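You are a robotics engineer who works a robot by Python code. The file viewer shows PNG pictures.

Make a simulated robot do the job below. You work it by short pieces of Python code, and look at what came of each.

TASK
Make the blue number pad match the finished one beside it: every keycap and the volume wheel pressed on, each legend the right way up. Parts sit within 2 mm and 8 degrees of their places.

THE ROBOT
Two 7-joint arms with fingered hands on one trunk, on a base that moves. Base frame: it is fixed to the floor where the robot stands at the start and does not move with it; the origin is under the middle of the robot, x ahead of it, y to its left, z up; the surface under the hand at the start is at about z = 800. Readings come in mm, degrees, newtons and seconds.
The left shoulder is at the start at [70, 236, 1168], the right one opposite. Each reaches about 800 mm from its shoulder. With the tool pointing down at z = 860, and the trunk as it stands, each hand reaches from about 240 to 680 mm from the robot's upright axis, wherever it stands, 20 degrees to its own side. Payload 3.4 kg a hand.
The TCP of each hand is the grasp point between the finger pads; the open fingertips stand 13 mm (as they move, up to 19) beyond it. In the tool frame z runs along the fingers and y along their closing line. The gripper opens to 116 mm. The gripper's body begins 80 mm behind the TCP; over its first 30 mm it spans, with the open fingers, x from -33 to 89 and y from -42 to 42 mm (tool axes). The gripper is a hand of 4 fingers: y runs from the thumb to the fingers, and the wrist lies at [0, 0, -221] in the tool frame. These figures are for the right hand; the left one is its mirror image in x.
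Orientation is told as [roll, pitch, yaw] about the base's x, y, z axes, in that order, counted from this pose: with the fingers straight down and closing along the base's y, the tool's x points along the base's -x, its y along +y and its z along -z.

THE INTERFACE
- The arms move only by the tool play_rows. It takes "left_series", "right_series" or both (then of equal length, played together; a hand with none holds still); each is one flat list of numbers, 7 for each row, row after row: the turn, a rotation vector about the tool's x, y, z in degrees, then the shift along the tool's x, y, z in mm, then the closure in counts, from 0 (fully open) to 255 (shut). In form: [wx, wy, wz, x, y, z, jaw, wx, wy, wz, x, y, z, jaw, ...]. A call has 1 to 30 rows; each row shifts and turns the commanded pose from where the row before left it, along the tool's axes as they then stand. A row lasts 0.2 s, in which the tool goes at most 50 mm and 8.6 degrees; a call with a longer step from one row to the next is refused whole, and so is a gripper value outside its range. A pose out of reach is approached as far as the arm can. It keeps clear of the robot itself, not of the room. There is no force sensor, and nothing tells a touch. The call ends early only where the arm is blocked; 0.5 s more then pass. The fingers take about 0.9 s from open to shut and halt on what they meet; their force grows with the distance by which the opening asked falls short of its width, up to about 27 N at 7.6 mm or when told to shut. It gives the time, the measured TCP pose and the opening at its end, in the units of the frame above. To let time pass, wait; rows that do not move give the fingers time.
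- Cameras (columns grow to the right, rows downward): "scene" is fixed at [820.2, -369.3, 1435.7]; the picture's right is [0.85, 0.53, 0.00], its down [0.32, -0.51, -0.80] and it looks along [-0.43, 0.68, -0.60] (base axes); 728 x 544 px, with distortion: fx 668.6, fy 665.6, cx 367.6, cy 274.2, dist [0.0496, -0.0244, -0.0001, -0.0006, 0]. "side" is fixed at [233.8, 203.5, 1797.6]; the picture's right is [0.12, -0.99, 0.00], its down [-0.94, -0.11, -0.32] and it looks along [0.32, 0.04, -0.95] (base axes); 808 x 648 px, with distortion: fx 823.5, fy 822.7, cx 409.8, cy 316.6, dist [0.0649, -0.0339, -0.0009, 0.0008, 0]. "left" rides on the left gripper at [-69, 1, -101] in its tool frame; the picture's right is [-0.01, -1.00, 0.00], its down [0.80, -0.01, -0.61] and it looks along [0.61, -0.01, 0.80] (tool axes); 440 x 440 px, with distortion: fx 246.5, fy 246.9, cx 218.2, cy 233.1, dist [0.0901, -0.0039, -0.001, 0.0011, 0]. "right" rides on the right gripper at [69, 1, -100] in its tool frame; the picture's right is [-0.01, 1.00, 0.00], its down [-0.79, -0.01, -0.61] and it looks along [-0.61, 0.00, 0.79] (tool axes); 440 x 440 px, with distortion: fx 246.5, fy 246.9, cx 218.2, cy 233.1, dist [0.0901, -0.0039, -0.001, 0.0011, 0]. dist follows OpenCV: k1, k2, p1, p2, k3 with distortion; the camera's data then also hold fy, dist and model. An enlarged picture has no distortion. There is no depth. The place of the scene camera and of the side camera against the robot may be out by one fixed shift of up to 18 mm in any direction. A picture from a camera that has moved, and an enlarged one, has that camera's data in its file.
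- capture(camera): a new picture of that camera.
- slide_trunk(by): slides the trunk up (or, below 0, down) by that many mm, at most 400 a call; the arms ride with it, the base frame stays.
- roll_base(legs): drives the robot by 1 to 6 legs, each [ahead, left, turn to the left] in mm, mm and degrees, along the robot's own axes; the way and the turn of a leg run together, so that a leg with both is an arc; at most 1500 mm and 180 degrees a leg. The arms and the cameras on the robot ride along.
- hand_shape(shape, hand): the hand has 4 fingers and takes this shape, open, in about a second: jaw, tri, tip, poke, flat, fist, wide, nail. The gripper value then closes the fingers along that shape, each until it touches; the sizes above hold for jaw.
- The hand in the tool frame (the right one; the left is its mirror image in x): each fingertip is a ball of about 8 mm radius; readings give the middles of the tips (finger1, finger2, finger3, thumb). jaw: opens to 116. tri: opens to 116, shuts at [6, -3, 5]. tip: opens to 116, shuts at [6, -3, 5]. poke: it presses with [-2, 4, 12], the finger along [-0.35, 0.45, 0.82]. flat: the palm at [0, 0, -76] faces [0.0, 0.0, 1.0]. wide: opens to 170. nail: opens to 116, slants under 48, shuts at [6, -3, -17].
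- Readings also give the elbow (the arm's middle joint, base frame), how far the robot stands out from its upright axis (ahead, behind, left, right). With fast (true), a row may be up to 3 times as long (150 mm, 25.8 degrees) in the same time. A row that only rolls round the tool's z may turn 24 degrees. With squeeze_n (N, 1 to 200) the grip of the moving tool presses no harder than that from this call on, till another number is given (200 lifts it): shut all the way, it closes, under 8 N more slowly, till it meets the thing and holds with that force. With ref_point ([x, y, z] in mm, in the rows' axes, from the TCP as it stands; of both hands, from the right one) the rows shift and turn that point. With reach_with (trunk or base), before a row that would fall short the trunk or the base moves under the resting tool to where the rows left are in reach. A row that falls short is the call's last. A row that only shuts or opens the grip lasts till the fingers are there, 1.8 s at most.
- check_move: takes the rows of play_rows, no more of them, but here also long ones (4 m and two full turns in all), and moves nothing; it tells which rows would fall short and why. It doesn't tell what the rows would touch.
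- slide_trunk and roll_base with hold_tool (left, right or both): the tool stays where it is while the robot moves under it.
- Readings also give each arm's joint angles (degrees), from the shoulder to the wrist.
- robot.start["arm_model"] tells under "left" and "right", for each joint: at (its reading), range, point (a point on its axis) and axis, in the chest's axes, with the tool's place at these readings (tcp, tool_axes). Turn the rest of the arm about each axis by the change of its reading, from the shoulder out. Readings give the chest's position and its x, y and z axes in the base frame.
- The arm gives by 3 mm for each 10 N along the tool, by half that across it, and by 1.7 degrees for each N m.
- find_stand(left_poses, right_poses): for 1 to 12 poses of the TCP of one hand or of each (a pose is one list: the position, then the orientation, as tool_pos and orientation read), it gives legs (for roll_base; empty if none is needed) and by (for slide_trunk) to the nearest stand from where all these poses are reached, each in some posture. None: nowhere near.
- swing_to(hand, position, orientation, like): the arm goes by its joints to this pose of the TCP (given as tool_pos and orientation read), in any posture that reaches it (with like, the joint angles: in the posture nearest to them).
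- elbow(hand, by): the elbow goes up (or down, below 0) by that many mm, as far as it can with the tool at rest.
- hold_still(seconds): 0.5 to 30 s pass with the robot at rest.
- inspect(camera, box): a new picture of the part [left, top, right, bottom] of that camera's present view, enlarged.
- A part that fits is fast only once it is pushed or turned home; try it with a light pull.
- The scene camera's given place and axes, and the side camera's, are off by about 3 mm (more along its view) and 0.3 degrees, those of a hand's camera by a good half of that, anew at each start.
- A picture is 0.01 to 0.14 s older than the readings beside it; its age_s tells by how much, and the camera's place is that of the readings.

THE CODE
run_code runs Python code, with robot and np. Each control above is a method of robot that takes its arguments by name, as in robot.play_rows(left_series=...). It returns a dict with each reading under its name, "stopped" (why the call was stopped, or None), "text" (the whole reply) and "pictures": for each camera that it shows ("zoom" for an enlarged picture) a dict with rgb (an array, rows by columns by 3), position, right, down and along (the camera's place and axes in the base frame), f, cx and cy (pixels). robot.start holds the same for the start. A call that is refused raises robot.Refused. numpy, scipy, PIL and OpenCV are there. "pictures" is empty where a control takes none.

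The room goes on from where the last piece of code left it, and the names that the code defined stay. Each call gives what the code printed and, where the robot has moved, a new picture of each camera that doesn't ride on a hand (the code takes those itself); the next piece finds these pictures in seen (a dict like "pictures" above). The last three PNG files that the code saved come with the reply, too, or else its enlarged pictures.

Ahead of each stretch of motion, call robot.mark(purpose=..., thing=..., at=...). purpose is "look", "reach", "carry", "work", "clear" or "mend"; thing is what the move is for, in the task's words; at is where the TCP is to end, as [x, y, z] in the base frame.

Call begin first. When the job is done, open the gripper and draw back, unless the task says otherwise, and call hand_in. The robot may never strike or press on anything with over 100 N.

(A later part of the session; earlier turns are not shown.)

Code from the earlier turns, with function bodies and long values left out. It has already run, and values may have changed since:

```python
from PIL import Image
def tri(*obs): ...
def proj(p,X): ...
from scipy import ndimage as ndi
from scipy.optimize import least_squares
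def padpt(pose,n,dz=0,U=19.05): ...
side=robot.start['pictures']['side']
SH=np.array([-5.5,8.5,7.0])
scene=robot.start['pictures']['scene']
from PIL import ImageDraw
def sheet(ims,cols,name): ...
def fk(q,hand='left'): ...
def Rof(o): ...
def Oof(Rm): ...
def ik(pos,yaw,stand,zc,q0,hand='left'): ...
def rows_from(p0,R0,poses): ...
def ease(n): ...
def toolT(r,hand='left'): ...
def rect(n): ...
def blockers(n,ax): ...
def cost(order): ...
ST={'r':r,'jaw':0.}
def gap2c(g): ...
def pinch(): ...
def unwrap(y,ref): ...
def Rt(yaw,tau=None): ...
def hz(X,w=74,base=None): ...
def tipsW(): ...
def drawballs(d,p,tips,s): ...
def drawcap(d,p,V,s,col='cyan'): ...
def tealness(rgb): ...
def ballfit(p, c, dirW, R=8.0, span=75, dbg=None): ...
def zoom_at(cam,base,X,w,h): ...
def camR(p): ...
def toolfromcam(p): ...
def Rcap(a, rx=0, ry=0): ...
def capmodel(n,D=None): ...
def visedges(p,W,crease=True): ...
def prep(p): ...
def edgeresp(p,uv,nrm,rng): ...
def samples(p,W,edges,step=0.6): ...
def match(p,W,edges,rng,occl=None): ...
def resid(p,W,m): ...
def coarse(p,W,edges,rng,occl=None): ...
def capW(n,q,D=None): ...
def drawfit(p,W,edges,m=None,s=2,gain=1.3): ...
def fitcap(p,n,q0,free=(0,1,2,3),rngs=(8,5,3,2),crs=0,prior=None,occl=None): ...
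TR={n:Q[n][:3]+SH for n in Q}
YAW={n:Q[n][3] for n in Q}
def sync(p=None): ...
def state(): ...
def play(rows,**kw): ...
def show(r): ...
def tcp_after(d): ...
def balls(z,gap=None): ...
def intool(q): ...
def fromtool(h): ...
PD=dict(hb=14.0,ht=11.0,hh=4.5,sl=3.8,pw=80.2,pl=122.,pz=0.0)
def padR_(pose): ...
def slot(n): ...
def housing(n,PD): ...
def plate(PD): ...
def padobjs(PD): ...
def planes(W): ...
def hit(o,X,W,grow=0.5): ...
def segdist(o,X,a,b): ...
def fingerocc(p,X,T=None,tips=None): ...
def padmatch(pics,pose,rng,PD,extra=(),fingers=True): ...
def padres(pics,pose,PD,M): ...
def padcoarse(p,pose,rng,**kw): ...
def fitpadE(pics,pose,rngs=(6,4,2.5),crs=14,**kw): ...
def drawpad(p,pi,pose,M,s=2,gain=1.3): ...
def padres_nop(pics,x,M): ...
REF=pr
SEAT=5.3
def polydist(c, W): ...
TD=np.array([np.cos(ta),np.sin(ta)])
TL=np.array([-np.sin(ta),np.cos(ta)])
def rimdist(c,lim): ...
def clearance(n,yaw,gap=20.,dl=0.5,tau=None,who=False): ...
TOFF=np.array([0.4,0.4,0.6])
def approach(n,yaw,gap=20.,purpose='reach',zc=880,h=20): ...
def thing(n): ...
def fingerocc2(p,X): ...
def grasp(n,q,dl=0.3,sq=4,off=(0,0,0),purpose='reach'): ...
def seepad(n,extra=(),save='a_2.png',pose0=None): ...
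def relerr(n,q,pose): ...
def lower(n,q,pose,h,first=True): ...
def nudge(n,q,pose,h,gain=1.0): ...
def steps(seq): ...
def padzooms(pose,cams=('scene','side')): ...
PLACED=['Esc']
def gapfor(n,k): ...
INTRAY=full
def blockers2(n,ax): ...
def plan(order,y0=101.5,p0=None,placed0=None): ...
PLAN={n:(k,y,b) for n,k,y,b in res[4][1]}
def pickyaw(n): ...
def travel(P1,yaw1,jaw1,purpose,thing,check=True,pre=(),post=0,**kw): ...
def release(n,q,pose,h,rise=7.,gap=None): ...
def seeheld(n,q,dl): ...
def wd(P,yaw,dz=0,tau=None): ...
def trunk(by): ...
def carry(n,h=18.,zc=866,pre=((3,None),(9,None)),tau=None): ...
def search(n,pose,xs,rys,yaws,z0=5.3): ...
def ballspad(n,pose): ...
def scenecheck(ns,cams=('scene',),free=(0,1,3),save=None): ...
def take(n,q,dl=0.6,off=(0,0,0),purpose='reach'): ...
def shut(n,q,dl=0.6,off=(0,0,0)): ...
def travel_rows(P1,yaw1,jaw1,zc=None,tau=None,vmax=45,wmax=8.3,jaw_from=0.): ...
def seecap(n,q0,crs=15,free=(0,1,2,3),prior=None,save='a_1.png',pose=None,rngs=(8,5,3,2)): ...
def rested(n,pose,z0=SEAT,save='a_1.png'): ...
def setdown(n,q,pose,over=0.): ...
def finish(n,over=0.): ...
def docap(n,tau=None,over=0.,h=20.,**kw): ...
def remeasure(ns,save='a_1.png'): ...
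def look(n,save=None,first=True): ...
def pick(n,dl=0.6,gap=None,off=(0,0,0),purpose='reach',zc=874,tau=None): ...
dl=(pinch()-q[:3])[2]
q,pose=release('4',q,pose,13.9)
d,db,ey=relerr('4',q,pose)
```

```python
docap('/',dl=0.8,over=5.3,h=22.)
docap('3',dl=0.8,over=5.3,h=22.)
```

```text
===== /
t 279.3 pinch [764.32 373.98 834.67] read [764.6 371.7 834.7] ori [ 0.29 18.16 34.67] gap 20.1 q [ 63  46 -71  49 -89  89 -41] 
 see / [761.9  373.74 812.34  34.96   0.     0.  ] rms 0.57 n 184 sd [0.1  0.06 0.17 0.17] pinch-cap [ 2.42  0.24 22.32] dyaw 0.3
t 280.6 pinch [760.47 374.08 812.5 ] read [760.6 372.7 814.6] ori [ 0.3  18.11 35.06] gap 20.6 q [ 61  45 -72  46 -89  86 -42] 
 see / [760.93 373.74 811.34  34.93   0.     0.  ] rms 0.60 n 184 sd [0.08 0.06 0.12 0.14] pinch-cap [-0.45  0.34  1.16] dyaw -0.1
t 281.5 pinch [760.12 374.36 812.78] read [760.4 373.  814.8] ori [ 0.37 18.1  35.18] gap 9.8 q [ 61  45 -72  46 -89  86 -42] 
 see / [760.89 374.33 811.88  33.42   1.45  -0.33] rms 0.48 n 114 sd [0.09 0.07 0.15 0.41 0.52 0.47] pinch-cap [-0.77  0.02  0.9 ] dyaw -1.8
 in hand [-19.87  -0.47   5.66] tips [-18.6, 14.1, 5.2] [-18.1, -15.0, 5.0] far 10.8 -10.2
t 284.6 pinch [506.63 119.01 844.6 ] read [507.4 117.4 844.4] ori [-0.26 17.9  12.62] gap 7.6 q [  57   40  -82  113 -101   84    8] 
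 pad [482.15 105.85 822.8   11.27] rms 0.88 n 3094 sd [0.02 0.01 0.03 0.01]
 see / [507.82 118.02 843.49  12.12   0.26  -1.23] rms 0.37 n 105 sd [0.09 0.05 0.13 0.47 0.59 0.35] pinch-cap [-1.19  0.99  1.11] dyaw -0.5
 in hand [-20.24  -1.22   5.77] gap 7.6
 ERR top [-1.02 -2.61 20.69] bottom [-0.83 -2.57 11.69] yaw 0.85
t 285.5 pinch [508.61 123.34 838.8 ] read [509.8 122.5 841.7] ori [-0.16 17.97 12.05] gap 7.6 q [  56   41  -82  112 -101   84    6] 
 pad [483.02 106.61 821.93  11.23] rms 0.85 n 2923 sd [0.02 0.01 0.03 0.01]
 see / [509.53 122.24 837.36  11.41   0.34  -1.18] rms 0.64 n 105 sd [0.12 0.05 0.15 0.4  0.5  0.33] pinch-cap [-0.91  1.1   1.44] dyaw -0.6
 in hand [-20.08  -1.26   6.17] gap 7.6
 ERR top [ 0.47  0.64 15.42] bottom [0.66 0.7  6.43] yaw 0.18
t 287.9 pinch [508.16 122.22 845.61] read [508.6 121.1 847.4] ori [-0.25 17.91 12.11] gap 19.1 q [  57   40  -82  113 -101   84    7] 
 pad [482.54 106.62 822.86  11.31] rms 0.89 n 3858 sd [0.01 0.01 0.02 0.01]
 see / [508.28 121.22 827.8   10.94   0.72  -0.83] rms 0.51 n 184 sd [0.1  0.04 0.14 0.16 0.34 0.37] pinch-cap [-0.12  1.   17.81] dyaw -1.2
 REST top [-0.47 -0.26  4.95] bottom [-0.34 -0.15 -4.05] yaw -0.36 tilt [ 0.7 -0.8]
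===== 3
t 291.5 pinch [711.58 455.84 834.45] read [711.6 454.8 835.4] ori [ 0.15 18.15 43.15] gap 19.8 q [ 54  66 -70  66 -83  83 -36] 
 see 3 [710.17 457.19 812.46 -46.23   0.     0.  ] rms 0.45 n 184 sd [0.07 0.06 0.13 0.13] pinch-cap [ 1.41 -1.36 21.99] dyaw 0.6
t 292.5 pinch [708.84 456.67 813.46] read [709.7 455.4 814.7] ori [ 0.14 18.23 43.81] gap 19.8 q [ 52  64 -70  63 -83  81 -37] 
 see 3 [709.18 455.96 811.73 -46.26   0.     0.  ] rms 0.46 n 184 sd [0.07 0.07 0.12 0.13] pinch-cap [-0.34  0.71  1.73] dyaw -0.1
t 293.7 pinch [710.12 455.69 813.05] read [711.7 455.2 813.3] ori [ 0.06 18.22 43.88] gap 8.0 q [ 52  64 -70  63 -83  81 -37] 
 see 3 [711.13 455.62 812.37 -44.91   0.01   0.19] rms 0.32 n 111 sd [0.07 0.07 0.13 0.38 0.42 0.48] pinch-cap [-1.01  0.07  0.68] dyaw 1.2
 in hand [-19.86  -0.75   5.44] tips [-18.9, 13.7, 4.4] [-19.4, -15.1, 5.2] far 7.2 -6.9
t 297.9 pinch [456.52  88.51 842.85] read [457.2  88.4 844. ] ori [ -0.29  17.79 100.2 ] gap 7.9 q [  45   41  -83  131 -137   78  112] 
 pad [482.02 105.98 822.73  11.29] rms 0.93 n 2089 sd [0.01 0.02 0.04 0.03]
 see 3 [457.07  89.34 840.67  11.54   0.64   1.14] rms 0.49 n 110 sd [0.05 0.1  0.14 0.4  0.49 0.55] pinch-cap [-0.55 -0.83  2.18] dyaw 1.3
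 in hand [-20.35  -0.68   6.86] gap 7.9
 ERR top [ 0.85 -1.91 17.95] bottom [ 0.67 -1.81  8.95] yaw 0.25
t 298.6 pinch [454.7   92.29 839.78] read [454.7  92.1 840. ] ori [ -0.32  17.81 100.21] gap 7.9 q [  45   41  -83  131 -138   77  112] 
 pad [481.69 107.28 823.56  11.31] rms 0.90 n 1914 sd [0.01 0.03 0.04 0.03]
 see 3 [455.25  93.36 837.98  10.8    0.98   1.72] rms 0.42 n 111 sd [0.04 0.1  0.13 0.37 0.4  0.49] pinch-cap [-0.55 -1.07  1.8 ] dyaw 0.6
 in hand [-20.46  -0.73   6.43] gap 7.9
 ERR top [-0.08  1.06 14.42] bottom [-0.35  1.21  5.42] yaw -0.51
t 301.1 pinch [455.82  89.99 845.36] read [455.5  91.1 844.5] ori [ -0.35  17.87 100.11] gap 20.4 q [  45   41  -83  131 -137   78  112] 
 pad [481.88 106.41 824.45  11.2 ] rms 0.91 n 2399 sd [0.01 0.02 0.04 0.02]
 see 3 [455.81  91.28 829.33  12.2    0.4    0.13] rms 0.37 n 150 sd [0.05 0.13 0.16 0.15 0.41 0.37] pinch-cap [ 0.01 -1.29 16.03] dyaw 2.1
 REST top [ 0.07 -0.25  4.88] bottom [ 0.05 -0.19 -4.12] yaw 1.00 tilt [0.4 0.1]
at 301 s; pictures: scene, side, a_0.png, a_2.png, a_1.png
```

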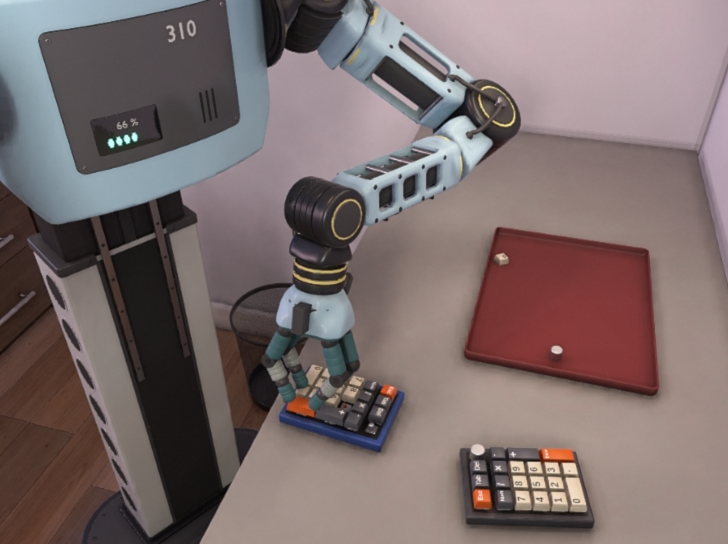

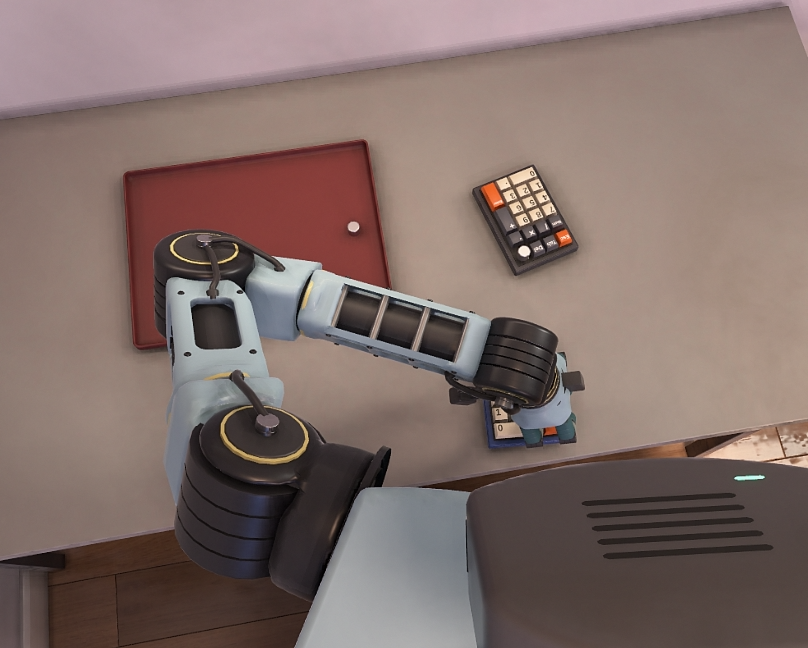

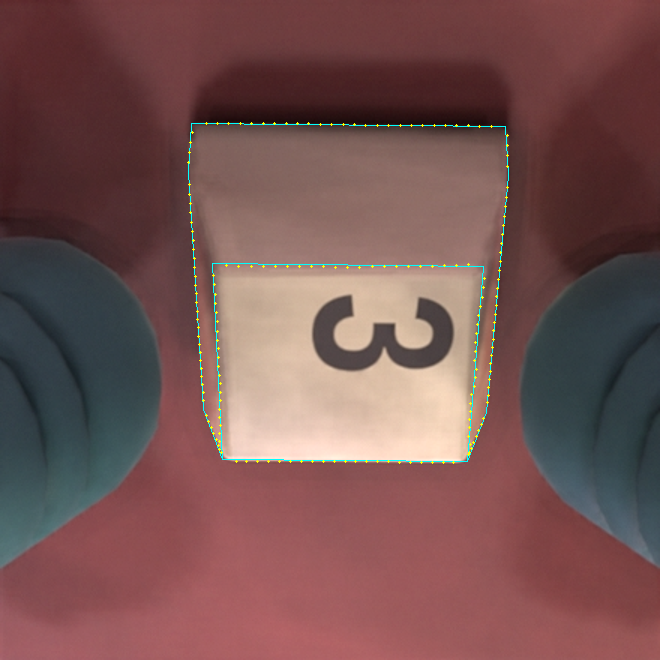

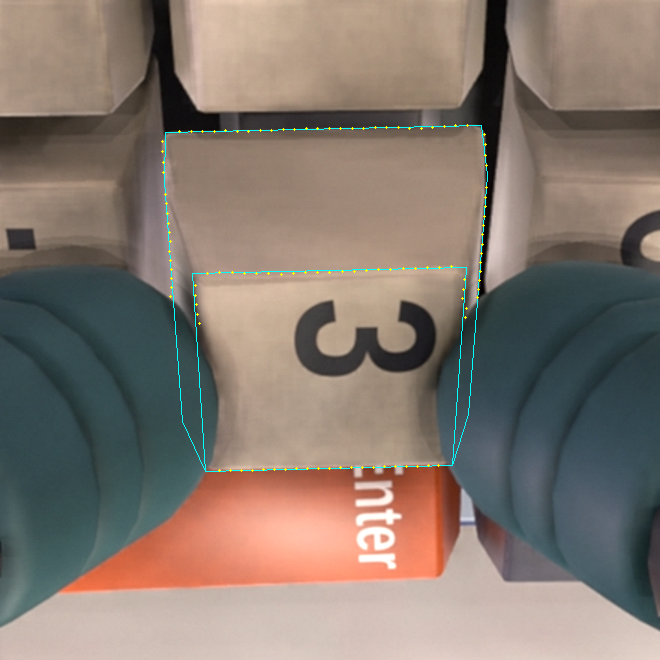

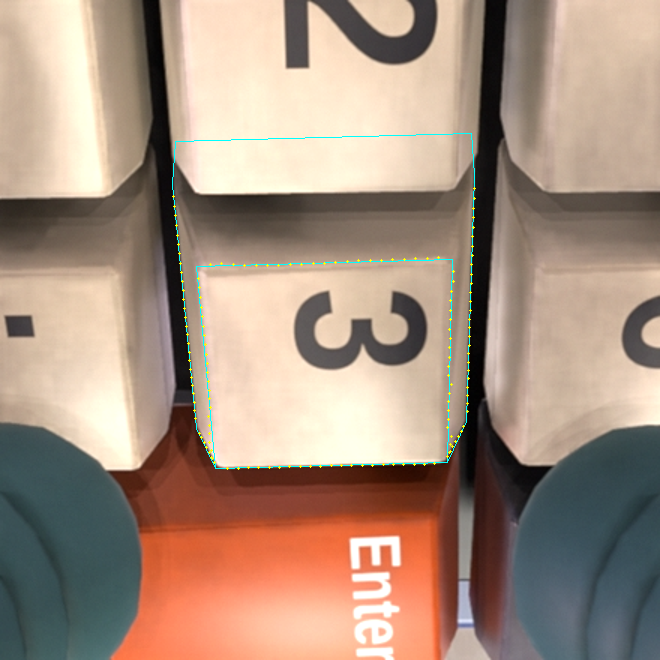

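```python
n='9'
travel(TR[n]+TOFF+[0,0,22],pickyaw(n)-4,gap2c(19),'reach',thing(n),zc=874,tau=21)
q,inf=seecap(n,np.r_[TR[n]+TOFF,YAW[n]],crs=40,save=None)
z=hz(q[:3]-np.r_[TD*8,0],150,ST['pic']);im=drawfit(z,capW(n,q),inf['E'],None,2,1.5);d=ImageDraw.Draw(im)
for t,zz_,c in ((17,1.5,'yellow'),(20,1.5,'green'),(17,-10,'white'),(20,-10,'blue')):
    d.line([tuple(x) for x in (proj(z,[q[:3]+np.r_[-TD*t+TL*s,zz_] for s in (-45,45)])+.5)*2],fill=c)
im.save('a_1.png')
zs=zoom_at('scene',scene,q[:3]-SH,70,52);Image.fromarray(zs['rgb']).save('a_0.png')
```

```text
t 304.8 pinch [526.27 511.15 834.65] read [526.1 510.  836. ] ori [ 0.26 21.   50.63] gap 19.6 q [ 49 103 -88 105 -69  62 -34] 
 see 9 [524.92 510.94 812.72 -35.26   0.     0.  ] rms 0.53 n 184 sd [0.07 0.08 0.13 0.15] pinch-cap [ 1.35  0.21 21.93] dyaw 4.1
at 305 s; pictures: scene, side, a_1.png, a_0.png
```

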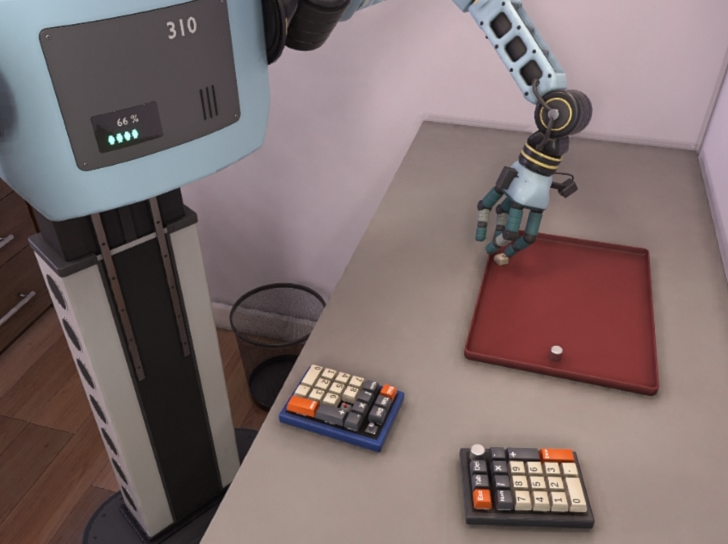

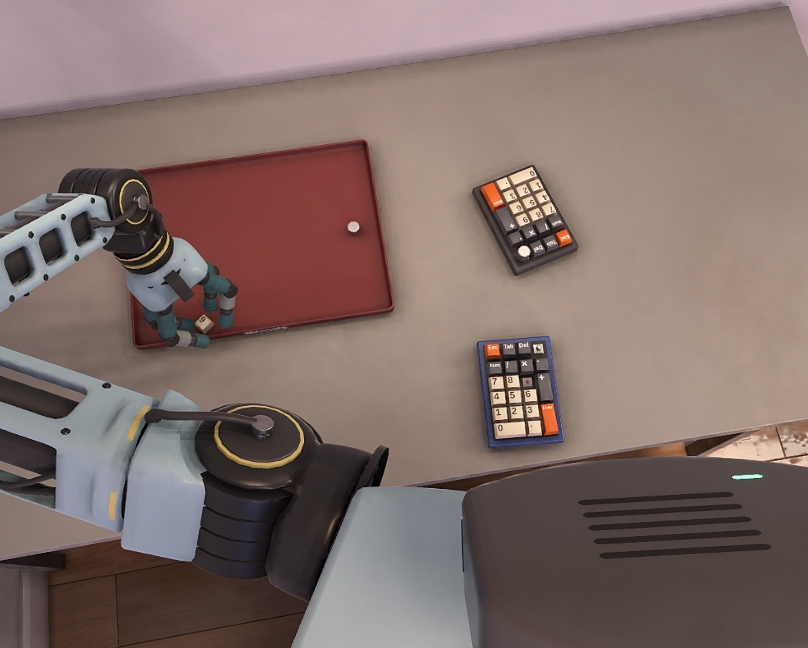

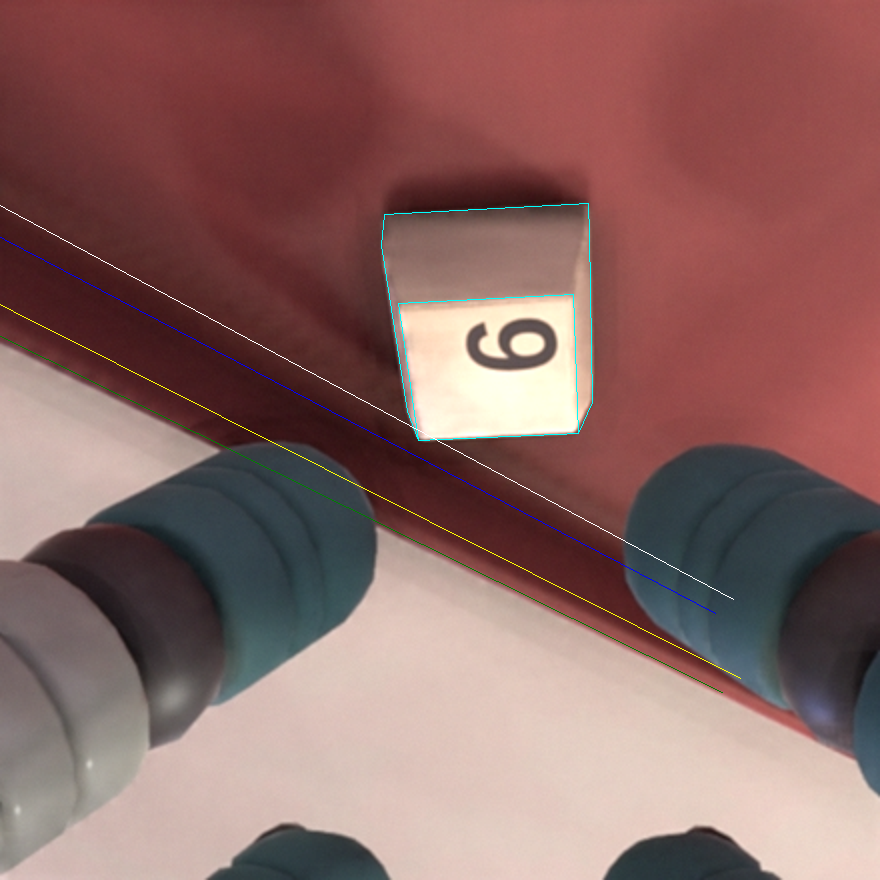

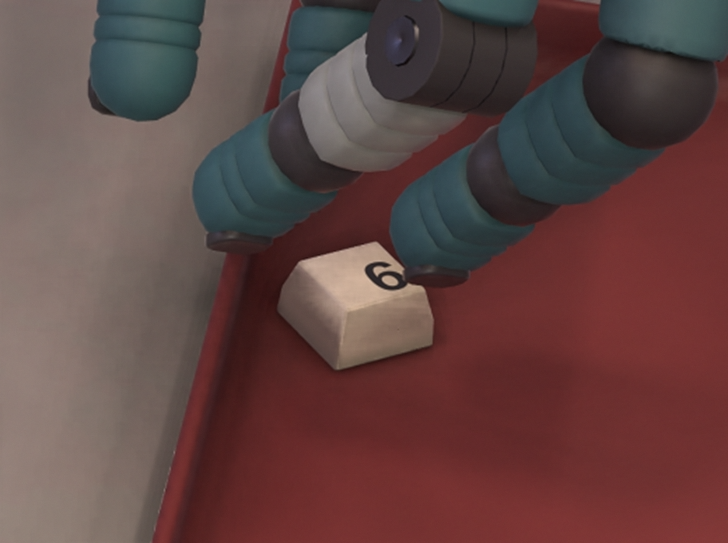

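```python
yw=Oof(state()[1])[2]-3;fw=np.array([np.cos(np.radians(yw)),np.sin(np.radians(yw)),0]);lat=np.array([-fw[1],fw[0],0])
off9=fw*1.2-lat*1.4
d=q[:3]+[0,0,1.0]+off9-pinch()
robot.mark(purpose='reach',thing='keycap 9',at=tcp_after(d))
play(steps([([d[0],d[1],d[2]*.4],-3,None),([0,0,d[2]*.3],0,None),([0,0,d[2]*.2],0,None),([0,0,d[2]*.1],0,None)]))
q,inf=seecap('9',np.r_[pinch()-off9-[0,0,1],q[3]],crs=30,save='a_0.png');print(q[:3]+off9-pinch(),ST['r']['left_fingertips'])
zs=zoom_at('scene',scene,q[:3]-SH,70,52);Image.fromarray(zs['rgb']).save('a_1.png')
```

```text
t 305.9 pinch [527.19 511.72 814.38] read [528.4 510.2 814.4] ori [ 0.25 21.1  47.65] gap 19.5 q [ 48 100 -89 102 -70  60 -37] 
 see 9 [525.59 511.81 814.22 -35.28   0.     0.  ] rms 0.60 n 184 sd [0.08 0.07 0.11 0.14] pinch-cap [ 1.6  -0.08  0.16] dyaw 7.1
[ 0.24   0.024 -0.156] [[-19.3, 18.8, 5.1], [19.2, 18.1, 3.8], [19.0, -17.8, 3.5], [-18.6, -17.1, 4.9]]
at 306 s; pictures: scene, side, a_0.png, a_1.png
```

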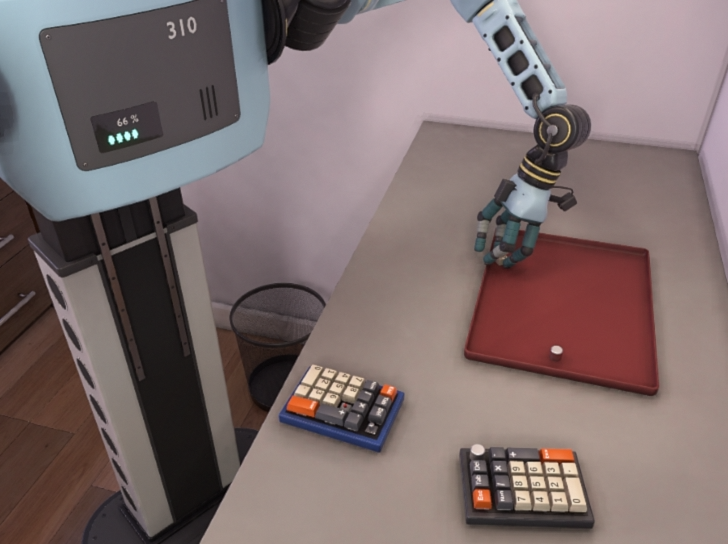

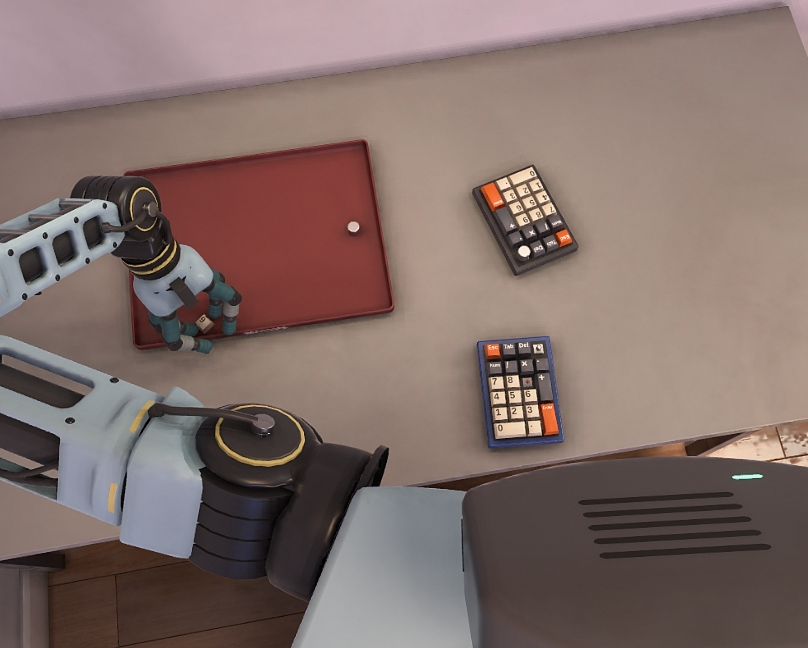

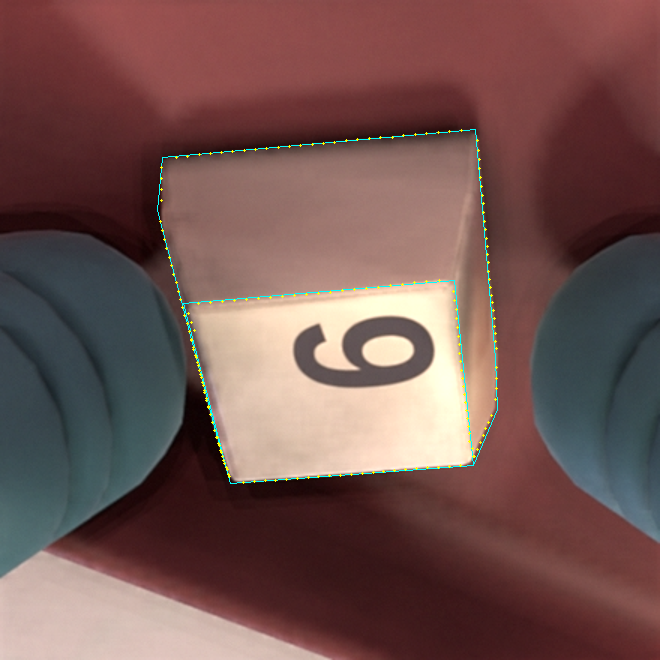

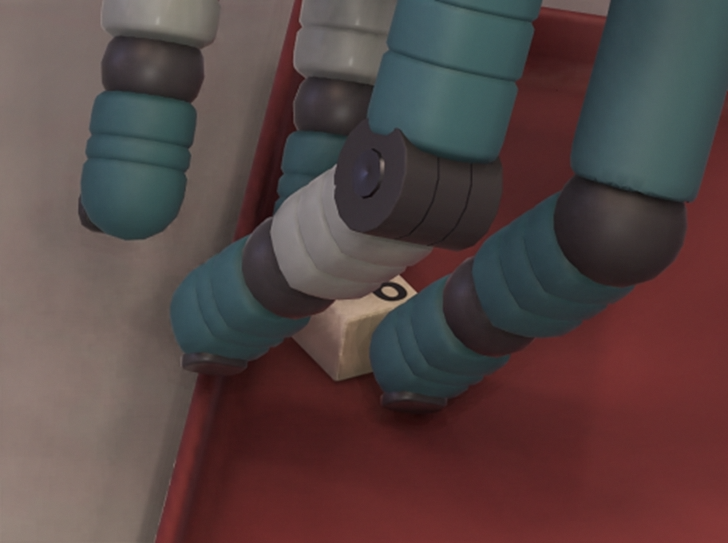

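```python
import inspect as _i
print(q, ST['jaw'])
robot.mark(purpose='reach',thing=thing('9'),at=tcp_after(np.zeros(3)))
play(steps([([0,0,0],0,255)]),squeeze_n=1)
q1=seeheld('9',q,0.3)
print((pinch()-q1[:3]))
```

```text
[525.591 511.806 814.224 -35.277   0.      0.   ] 213.23275862068968
t 306.8 pinch [526.07 510.22 812.03] read [528.2 510.3 814.8] ori [ 0.26 21.06 47.7 ] gap 10.3 q [ 48 100 -89 102 -70  60 -37] 
 see 9 [525.13 508.88 811.54 -39.26   0.38  -0.09] rms 0.32 n 109 sd [0.08 0.09 0.13 0.22 0.32 0.33] pinch-cap [0.94 1.34 0.49] dyaw 3.0
 in hand [-17.66  -0.22   6.04] tips [-19.3, 15.2, 5.3] [-18.4, -14.0, 6.2] far 10.1 -9.5
[0.937 1.344 0.491]
at 307 s; pictures: scene, side, a_1.png
```

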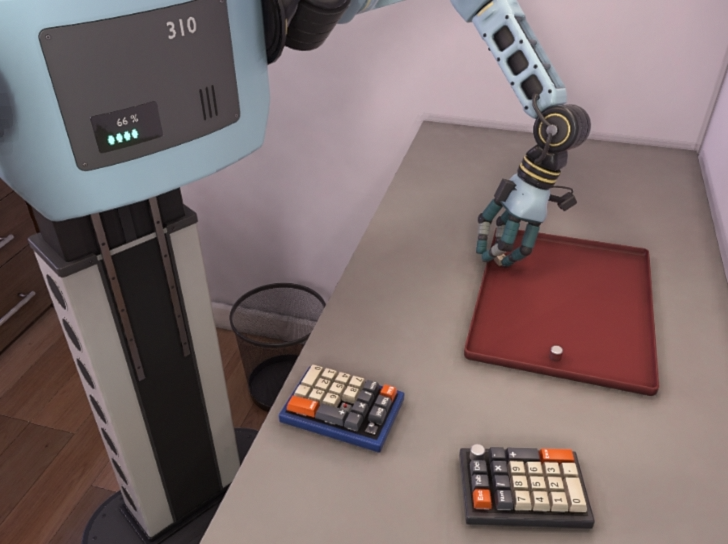

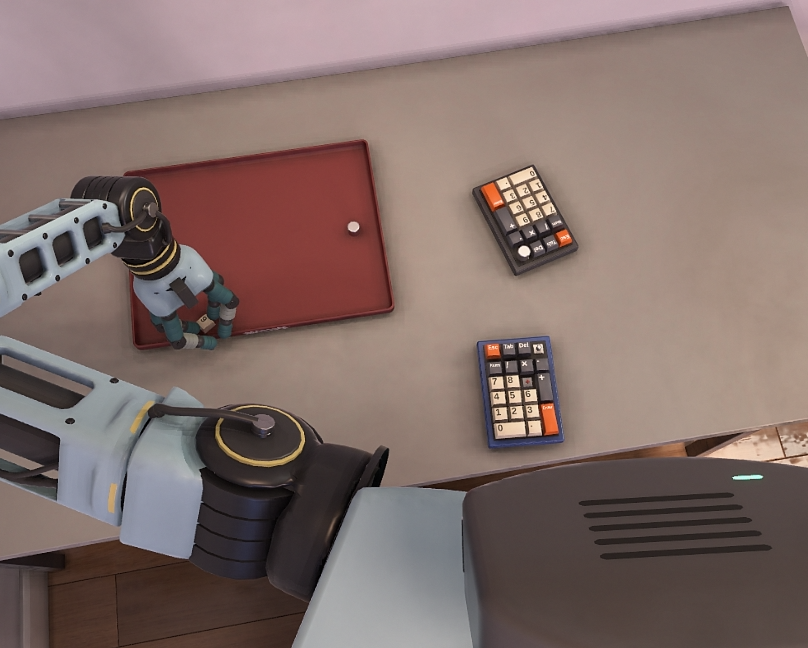

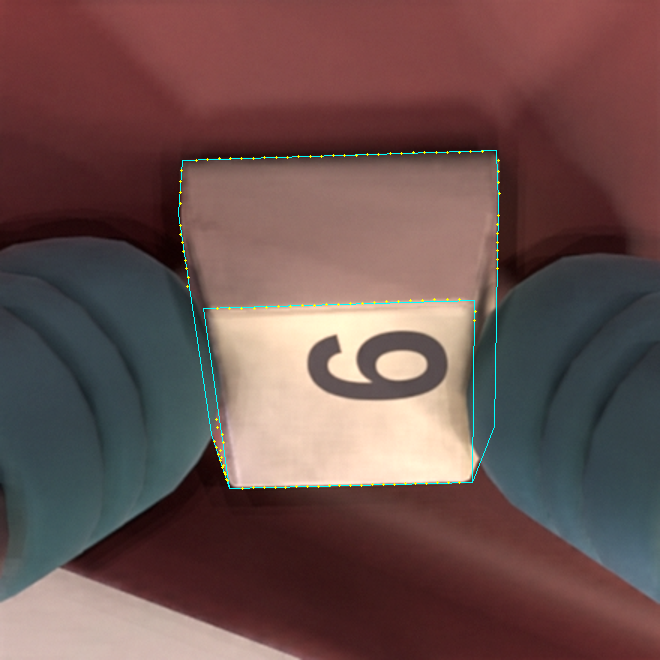

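```python
q,pose=carry('9',tau=21,h=22.)
```

```text
t 310.8 pinch [492.92 100.59 845.89] read [494.2  99.6 846.7] ori [ 0.05 21.04 98.05] gap 6.6 q [  47   47  -81  129 -131   69  103] 
 pad [481.55 106.52 822.65  11.15] rms 1.02 n 2560 sd [0.01 0.02 0.03 0.02]
 see 9 [493.24  99.58 844.58  11.98   0.32  -0.1 ] rms 0.29 n 98 sd [0.04 0.11 0.14 0.42 0.38 0.54] pinch-cap [-0.32  1.01  1.31] dyaw 3.9
 in hand [-18.5   -0.18   6.6 ] gap 6.6
 ERR top [ 0.61  0.46 21.93] bottom [ 0.62  0.51 12.93] yaw 0.82
at 311 s; pictures: scene, side, a_2.png
```

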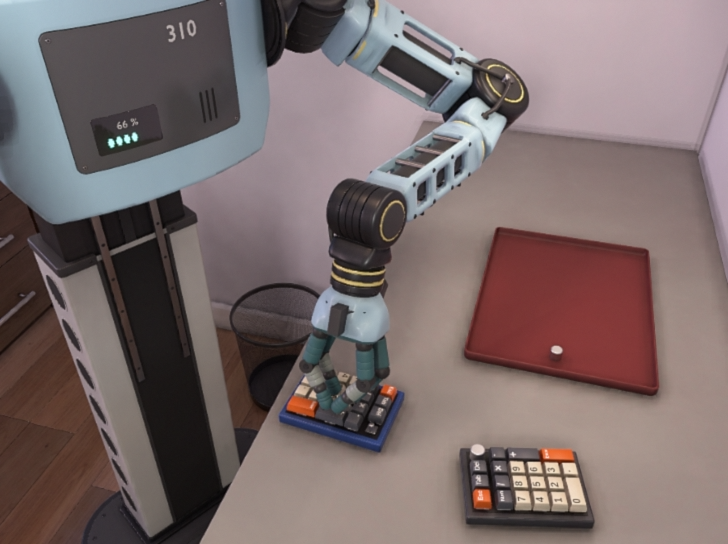

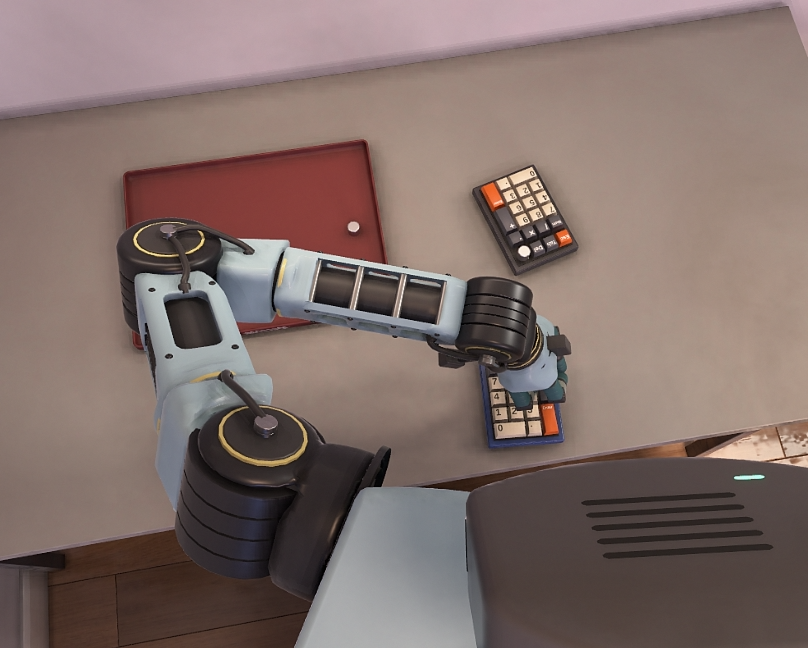

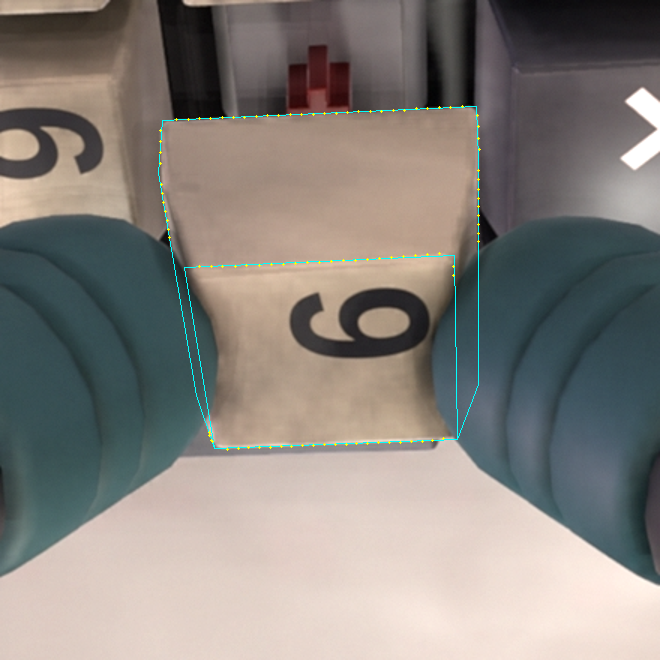

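```python
setdown('9',q,pose,over=5.3)
```

```text
t 311.8 pinch [493.37 100.92 839.79] read [493.6 100.4 840.7] ori [ 0.03 20.9  97.18] gap 6.6 q [  47   47  -81  128 -131   69  102] 
 pad [482.68 106.26 822.96  11.18] rms 1.03 n 2484 sd [0.01 0.02 0.03 0.02]
 see 9 [493.65  99.92 838.56  11.12   0.43  -0.6 ] rms 0.37 n 98 sd [0.04 0.12 0.15 0.39 0.42 0.52] pinch-cap [-0.28  1.    1.24] dyaw 3.9
 in hand [-18.48  -0.16   6.52] gap 6.6
 ERR top [ 0.01  1.18 15.6 ] bottom [0.1  1.24 6.6 ] yaw -0.06
t 314.2 pinch [492.27  98.94 844.77] read [494.2  99.2 846.4] ori [ 0.04 20.95 97.19] gap 19.0 q [  47   47  -81  129 -130   70  102] 
 pad [481.97 105.71 822.17  11.16] rms 0.97 n 2761 sd [0.01 0.02 0.03 0.02]
 see 9 [493.11  98.33 827.9   10.45   0.59   0.07] rms 0.39 n 150 sd [0.05 0.15 0.17 0.16 0.38 0.34] pinch-cap [-0.84  0.61 16.87] dyaw 3.3
 REST top [-0.03  0.13  5.73] bottom [-0.04  0.22 -3.27] yaw -0.71 tilt [0.6 0.1]
at 314 s; pictures: scene, side, a_2.png, a_1.png
```

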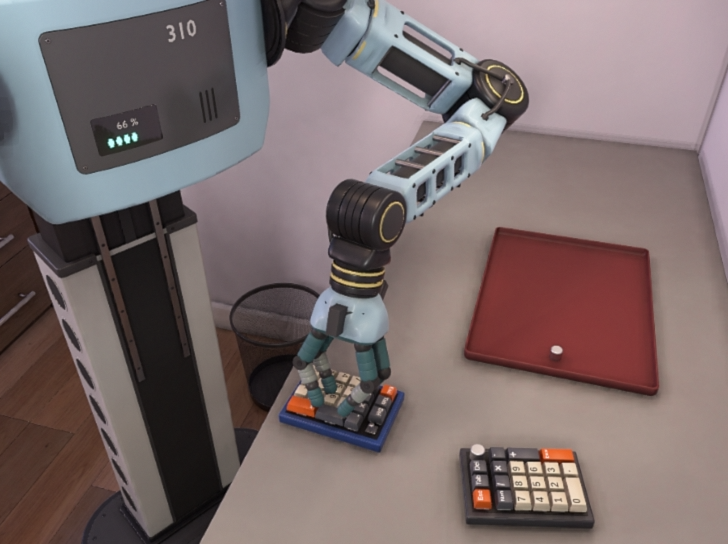

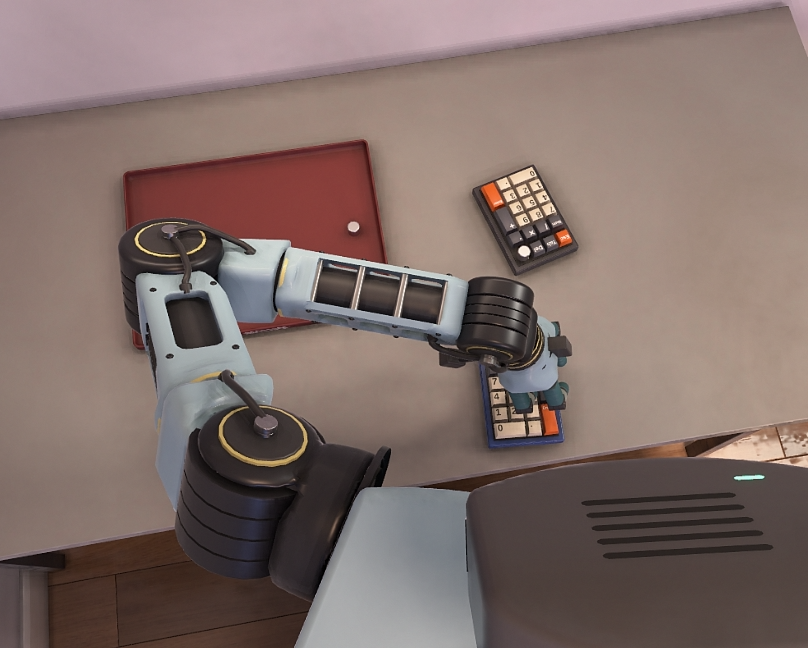

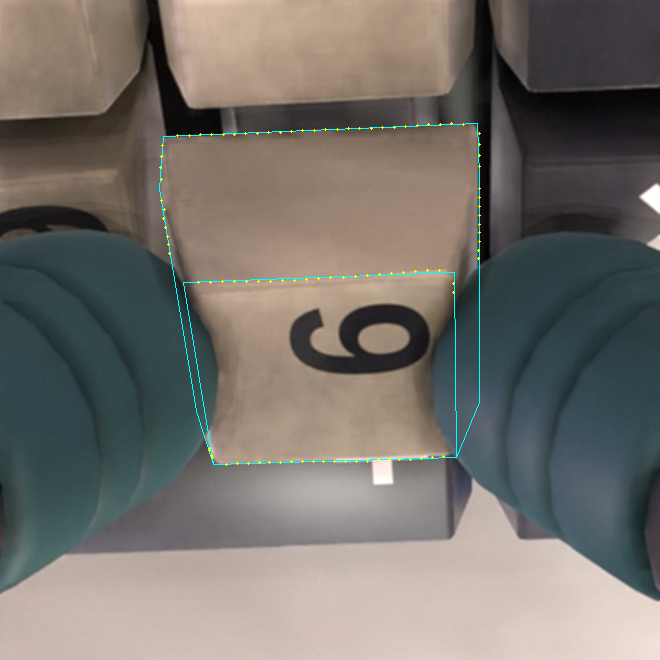

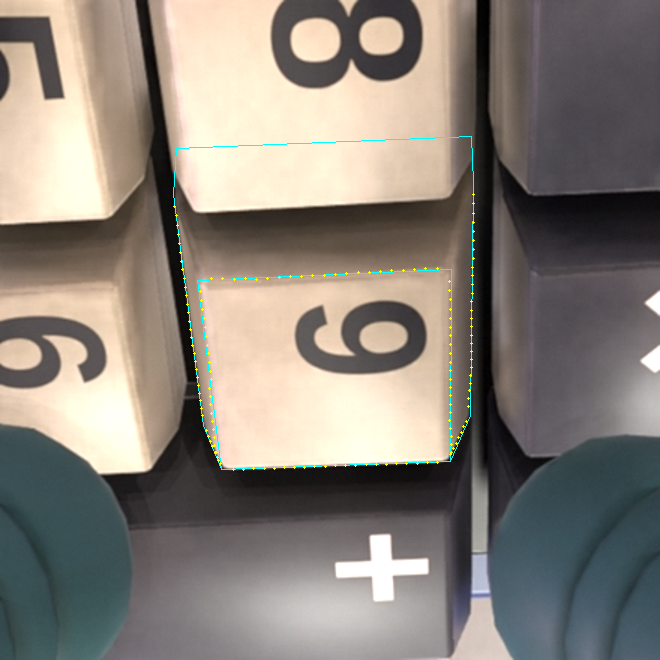

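```python
print(PD)
zk=[zoom_at('scene',scene,TR['knob']-SH-[0,0,6],60,45),zoom_at('side',side,TR['knob']-SH-[0,0,6],60,48),zoom_at('scene',scene,padpt(REF,'knob',3),60,45),zoom_at('side',side,padpt(REF,'knob',3),60,48)]
sheet([Image.fromarray(z['rgb']) for z in zk],2,'a_0.png')
```

```text
{'hb': np.float64(13.904726767646363), 'ht': np.float64(11.21430162548592), 'hh': np.float64(4.582368117353551), 'sl': 3.8, 'pw': np.float64(78.98885782143347), 'pl': np.float64(120.82307520384964), 'pz': np.float64(-0.30321905737235777)}
at 314 s; pictures: a_0.png
```

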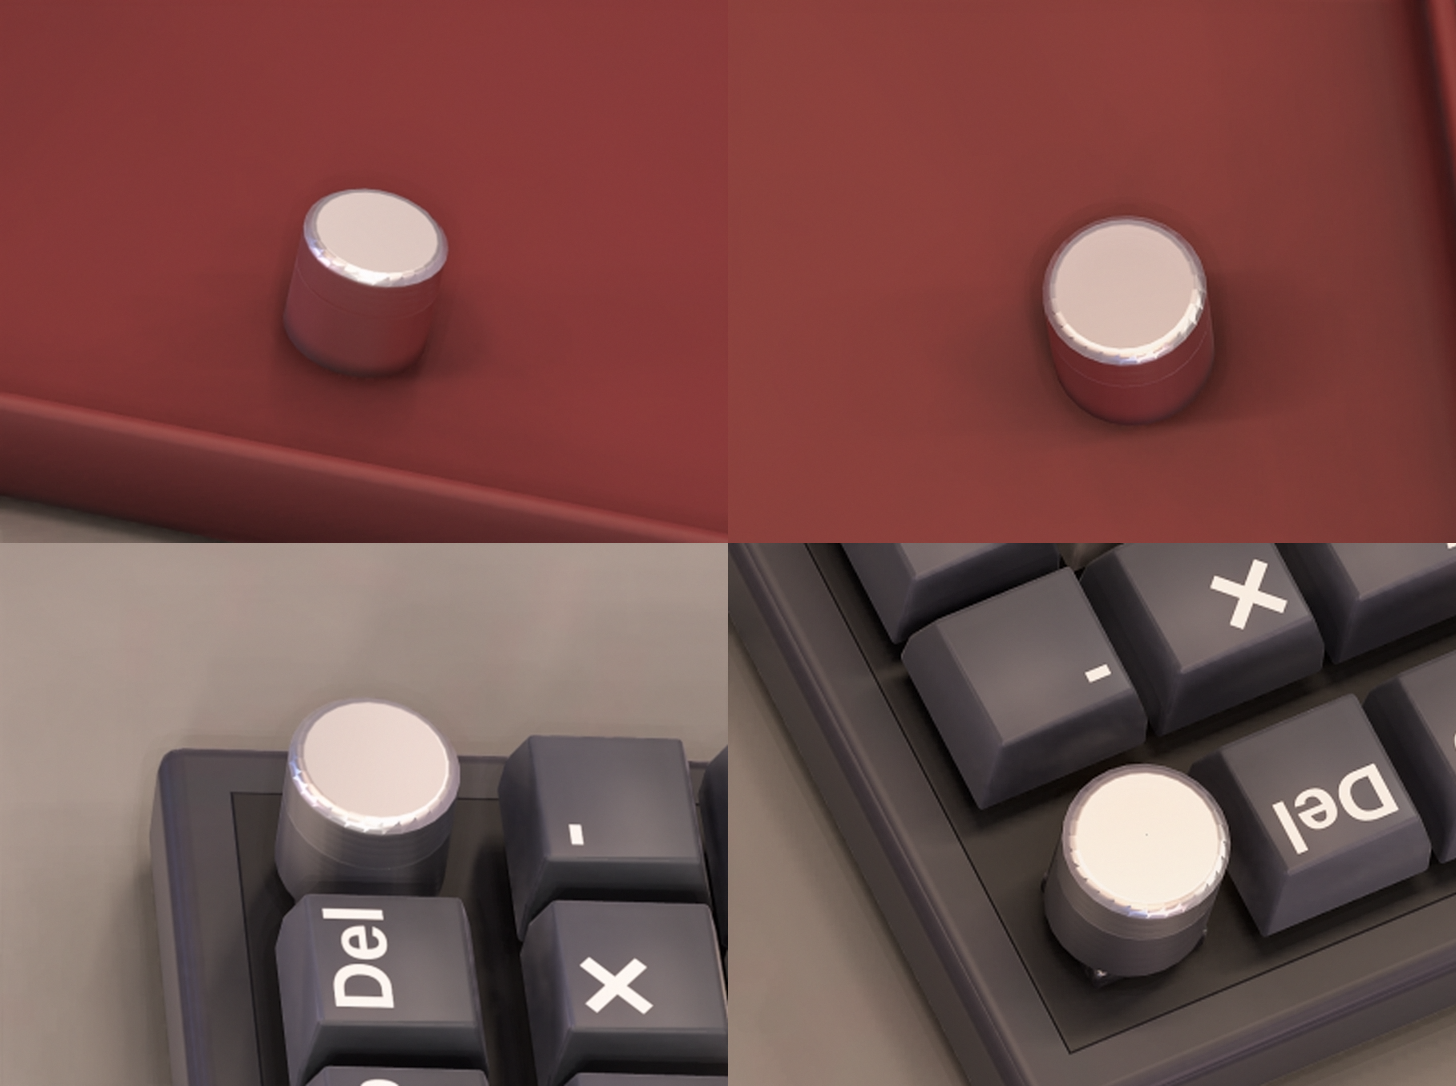

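```python
KD=dict(r1=7.0,r2=8.0,ch=1.0,h=14.)
def knobpts(p,q,KD,parts=('top','rim','bot','side')):
    q=np.array(list(q)+[0]*(5-len(q)),float);Rk=Rcap(0,q[3],q[4]);v=Rk.T@(np.array(p['position'])-q[:3]);a0=np.arctan2(v[1],v[0]);out=[]
    def circ(name,aa,w):
        for a in aa: out.append((name,a,0.,w))
    if 'top' in parts: circ('top',a0+np.radians(np.arange(0,360,5)),1.)
    if 'rim' in parts: circ('rim',a0+np.radians(np.arange(-85,86,5)),.6)
    if 'rimfar' in parts: circ('rim',a0+np.radians(np.arange(95,266,5)),.6)
    if 'bot' in parts: circ('bot',a0+np.radians(np.arange(-80,81,5)),.7)
    if 'side' in parts:
        b=np.arccos(KD['r2']/np.hypot(*v[:2]))
        for sg in (1,-1):
            for t in np.linspace(.1,.9,14): out.append(('side',a0+sg*b,t,.7))
    return out
def knobX(q,KD,S,tang=False):
    q=np.array(list(q)+[0]*(5-len(q)),float);Rk=Rcap(0,q[3],q[4]);X=[];T=[]
    for nm,a,t,w in S:
        r,z={'top':(KD['r1'],0),'rim':(KD['r2'],-KD['ch']),'bot':(KD['r2'],-KD['h']),'side':(KD['r2'],-KD['ch']-t*(KD['h']-KD['ch']))}[nm]
        X.append([r*np.cos(a),r*np.sin(a),z]);T.append([0,0,1.] if nm=='side' else [-np.sin(a),np.cos(a),0])
    X=np.array(X)@Rk.T+q[:3]
    return (X,np.array(T)@Rk.T) if tang else X
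def knobmatch(p,q,KD,rng,parts,occl=None):
    S=knobpts(p,q,KD,parts);X,T=knobX(q,KD,S,True);uv=proj(p,X);d=proj(p,X+.1*T)-uv;d/=np.linalg.norm(d,axis=1)[:,None];nr=np.c_[-d[:,1],d[:,0]]
    s,G=edgeresp(p,uv,nr,rng);H,Wd=p['rgb'].shape[:2];ok=(uv[:,0]>4)&(uv[:,0]<Wd-5)&(uv[:,1]>4)&(uv[:,1]<H-5)
    ui=np.clip(uv.round().astype(int),0,[Wd-1,H-1]);ok&=~p['_t'][ui[:,1],ui[:,0]]
    if occl is not None: ok&=~occl(p,X)
    Gw=G*np.exp(-.5*(s/(rng*.9))**2);j=np.clip(Gw.argmax(1),1,len(s)-2);i=np.arange(len(j))
    a,b,c=G[i,j-1],G[i,j],G[i,j+1];off=s[j]+.5*np.clip(.5*(a-c)/np.minimum(a-2*b+c,-1e-6),-1,1);ok&=b>1.5
    w=np.array([x[3] for x in S])*np.clip(b/6,0,1)
    return dict(S=[x for x,o in zip(S,ok) if o],n=nr[ok],q=(uv+off[:,None]*nr)[ok],w=w[ok])
def knobres(p,q,KD,m): return ((proj(p,knobX(q,KD,m['S']))-m['q'])*m['n']).sum(1)*m['w']
def drawknob(p,q,KD,m=None,s=1.5,parts=('top','rim','rimfar','bot','side'),gain=1.2):
    im=Image.fromarray(np.clip(p['rgb']*gain,0,255).astype(np.uint8));im=im.resize((int(im.size[0]*s),int(im.size[1]*s)),Image.BICUBIC);d=ImageDraw.Draw(im)
    for x in (proj(p,knobX(q,KD,knobpts(p,q,KD,parts)))+.5)*s: d.ellipse([x[0]-1,x[1]-1,x[0]+1,x[1]+1],fill='cyan')
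    if m is not None:
        for x in (m['q']+.5)*s: d.point([x[0],x[1]],fill='yellow')
    return im
def topblob(p,q0,rad=14):
    g=p['rgb'].astype(float);v=g[...,2]*.5+g[...,1]*.5;uv=proj(p,q0[:3])[0];R=rad*p['f']/np.linalg.norm(q0[:3]-p['position'])
    yy,xx=np.mgrid[:v.shape[0],:v.shape[1]];m=np.hypot(xx-uv[0],yy-uv[1])<R
    th=(np.percentile(v[m],92)+np.percentile(v[m],30))/2;b=ndi.binary_opening((v>th)&m,iterations=2);L,n=ndi.label(b);k=np.argmax(np.bincount(L.ravel())[1:])+1
    return np.array([xx[L==k].mean(),yy[L==k].mean()])
K0=[]
for zs,X0 in ((zk[:2],TR['knob']-SH),(zk[2:],padpt(REF,'knob',9.5))):
    X,e=tri(*[(z,topblob(z,X0,12)) for z in zs]);print(X,e);K0.append(X)
qs=[np.r_[K0[0]],np.r_[K0[0]],K0[1].copy(),K0[1].copy()]
PARTS=[('top','rim','bot','side')]*2+[('top','rim')]*2
for rng in (8,5,3,2):
    Ms=[knobmatch(z,q_,KD,rng,pp) for z,q_,pp in zip(zk,qs,PARTS)]
    def un(x):
        k=dict(r1=x[0],r2=x[1],ch=x[2],h=x[3]);return k,[np.r_[x[4:6],x[8]],np.r_[x[6:8],x[8]],np.r_[x[9:11],x[13]],np.r_[x[11:13],x[13]]]
    def g(x):
        k,Q=un(x);return np.concatenate([knobres(z,q_,k,m) for z,q_,m in zip(zk,Q,Ms)]+[(x[4:6]-x[6:8])*10,(x[9:11]-x[11:13])*10])
    s=least_squares(g,np.r_[KD['r1'],KD['r2'],KD['ch'],KD['h'],qs[0][:2],qs[1][:2],qs[0][2],qs[2][:2],qs[3][:2],qs[2][2]],loss='soft_l1',f_scale=.5);KD,qs=un(s.x)
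print(KD,qs,s.fun.std(),'ref rel',qs[2]-padpt(REF,'knob'))
sheet([drawknob(z,q_,KD,m,1) for z,q_,m in zip(zk,qs,Ms)],2,'a_0.png')
```

```text
[682.847 331.033 808.966] [0.09, 0.09]
[666.658 107.389 825.492] [0.05, 0.05]
{'r1': np.float64(7.61010961444525), 'r2': np.float64(7.913554461136217), 'ch': np.float64(-0.44225856123363966), 'h': np.float64(13.649106735990678)} [array([682.74 , 330.996, 808.483]), array([682.865, 331.184, 808.483]), array([666.772, 107.549, 825.085]), array([666.652, 107.457, 825.085])] 0.9717953312295602 ref rel [ 0.176 -0.068  9.408]
at 314 s; pictures: a_0.png
```

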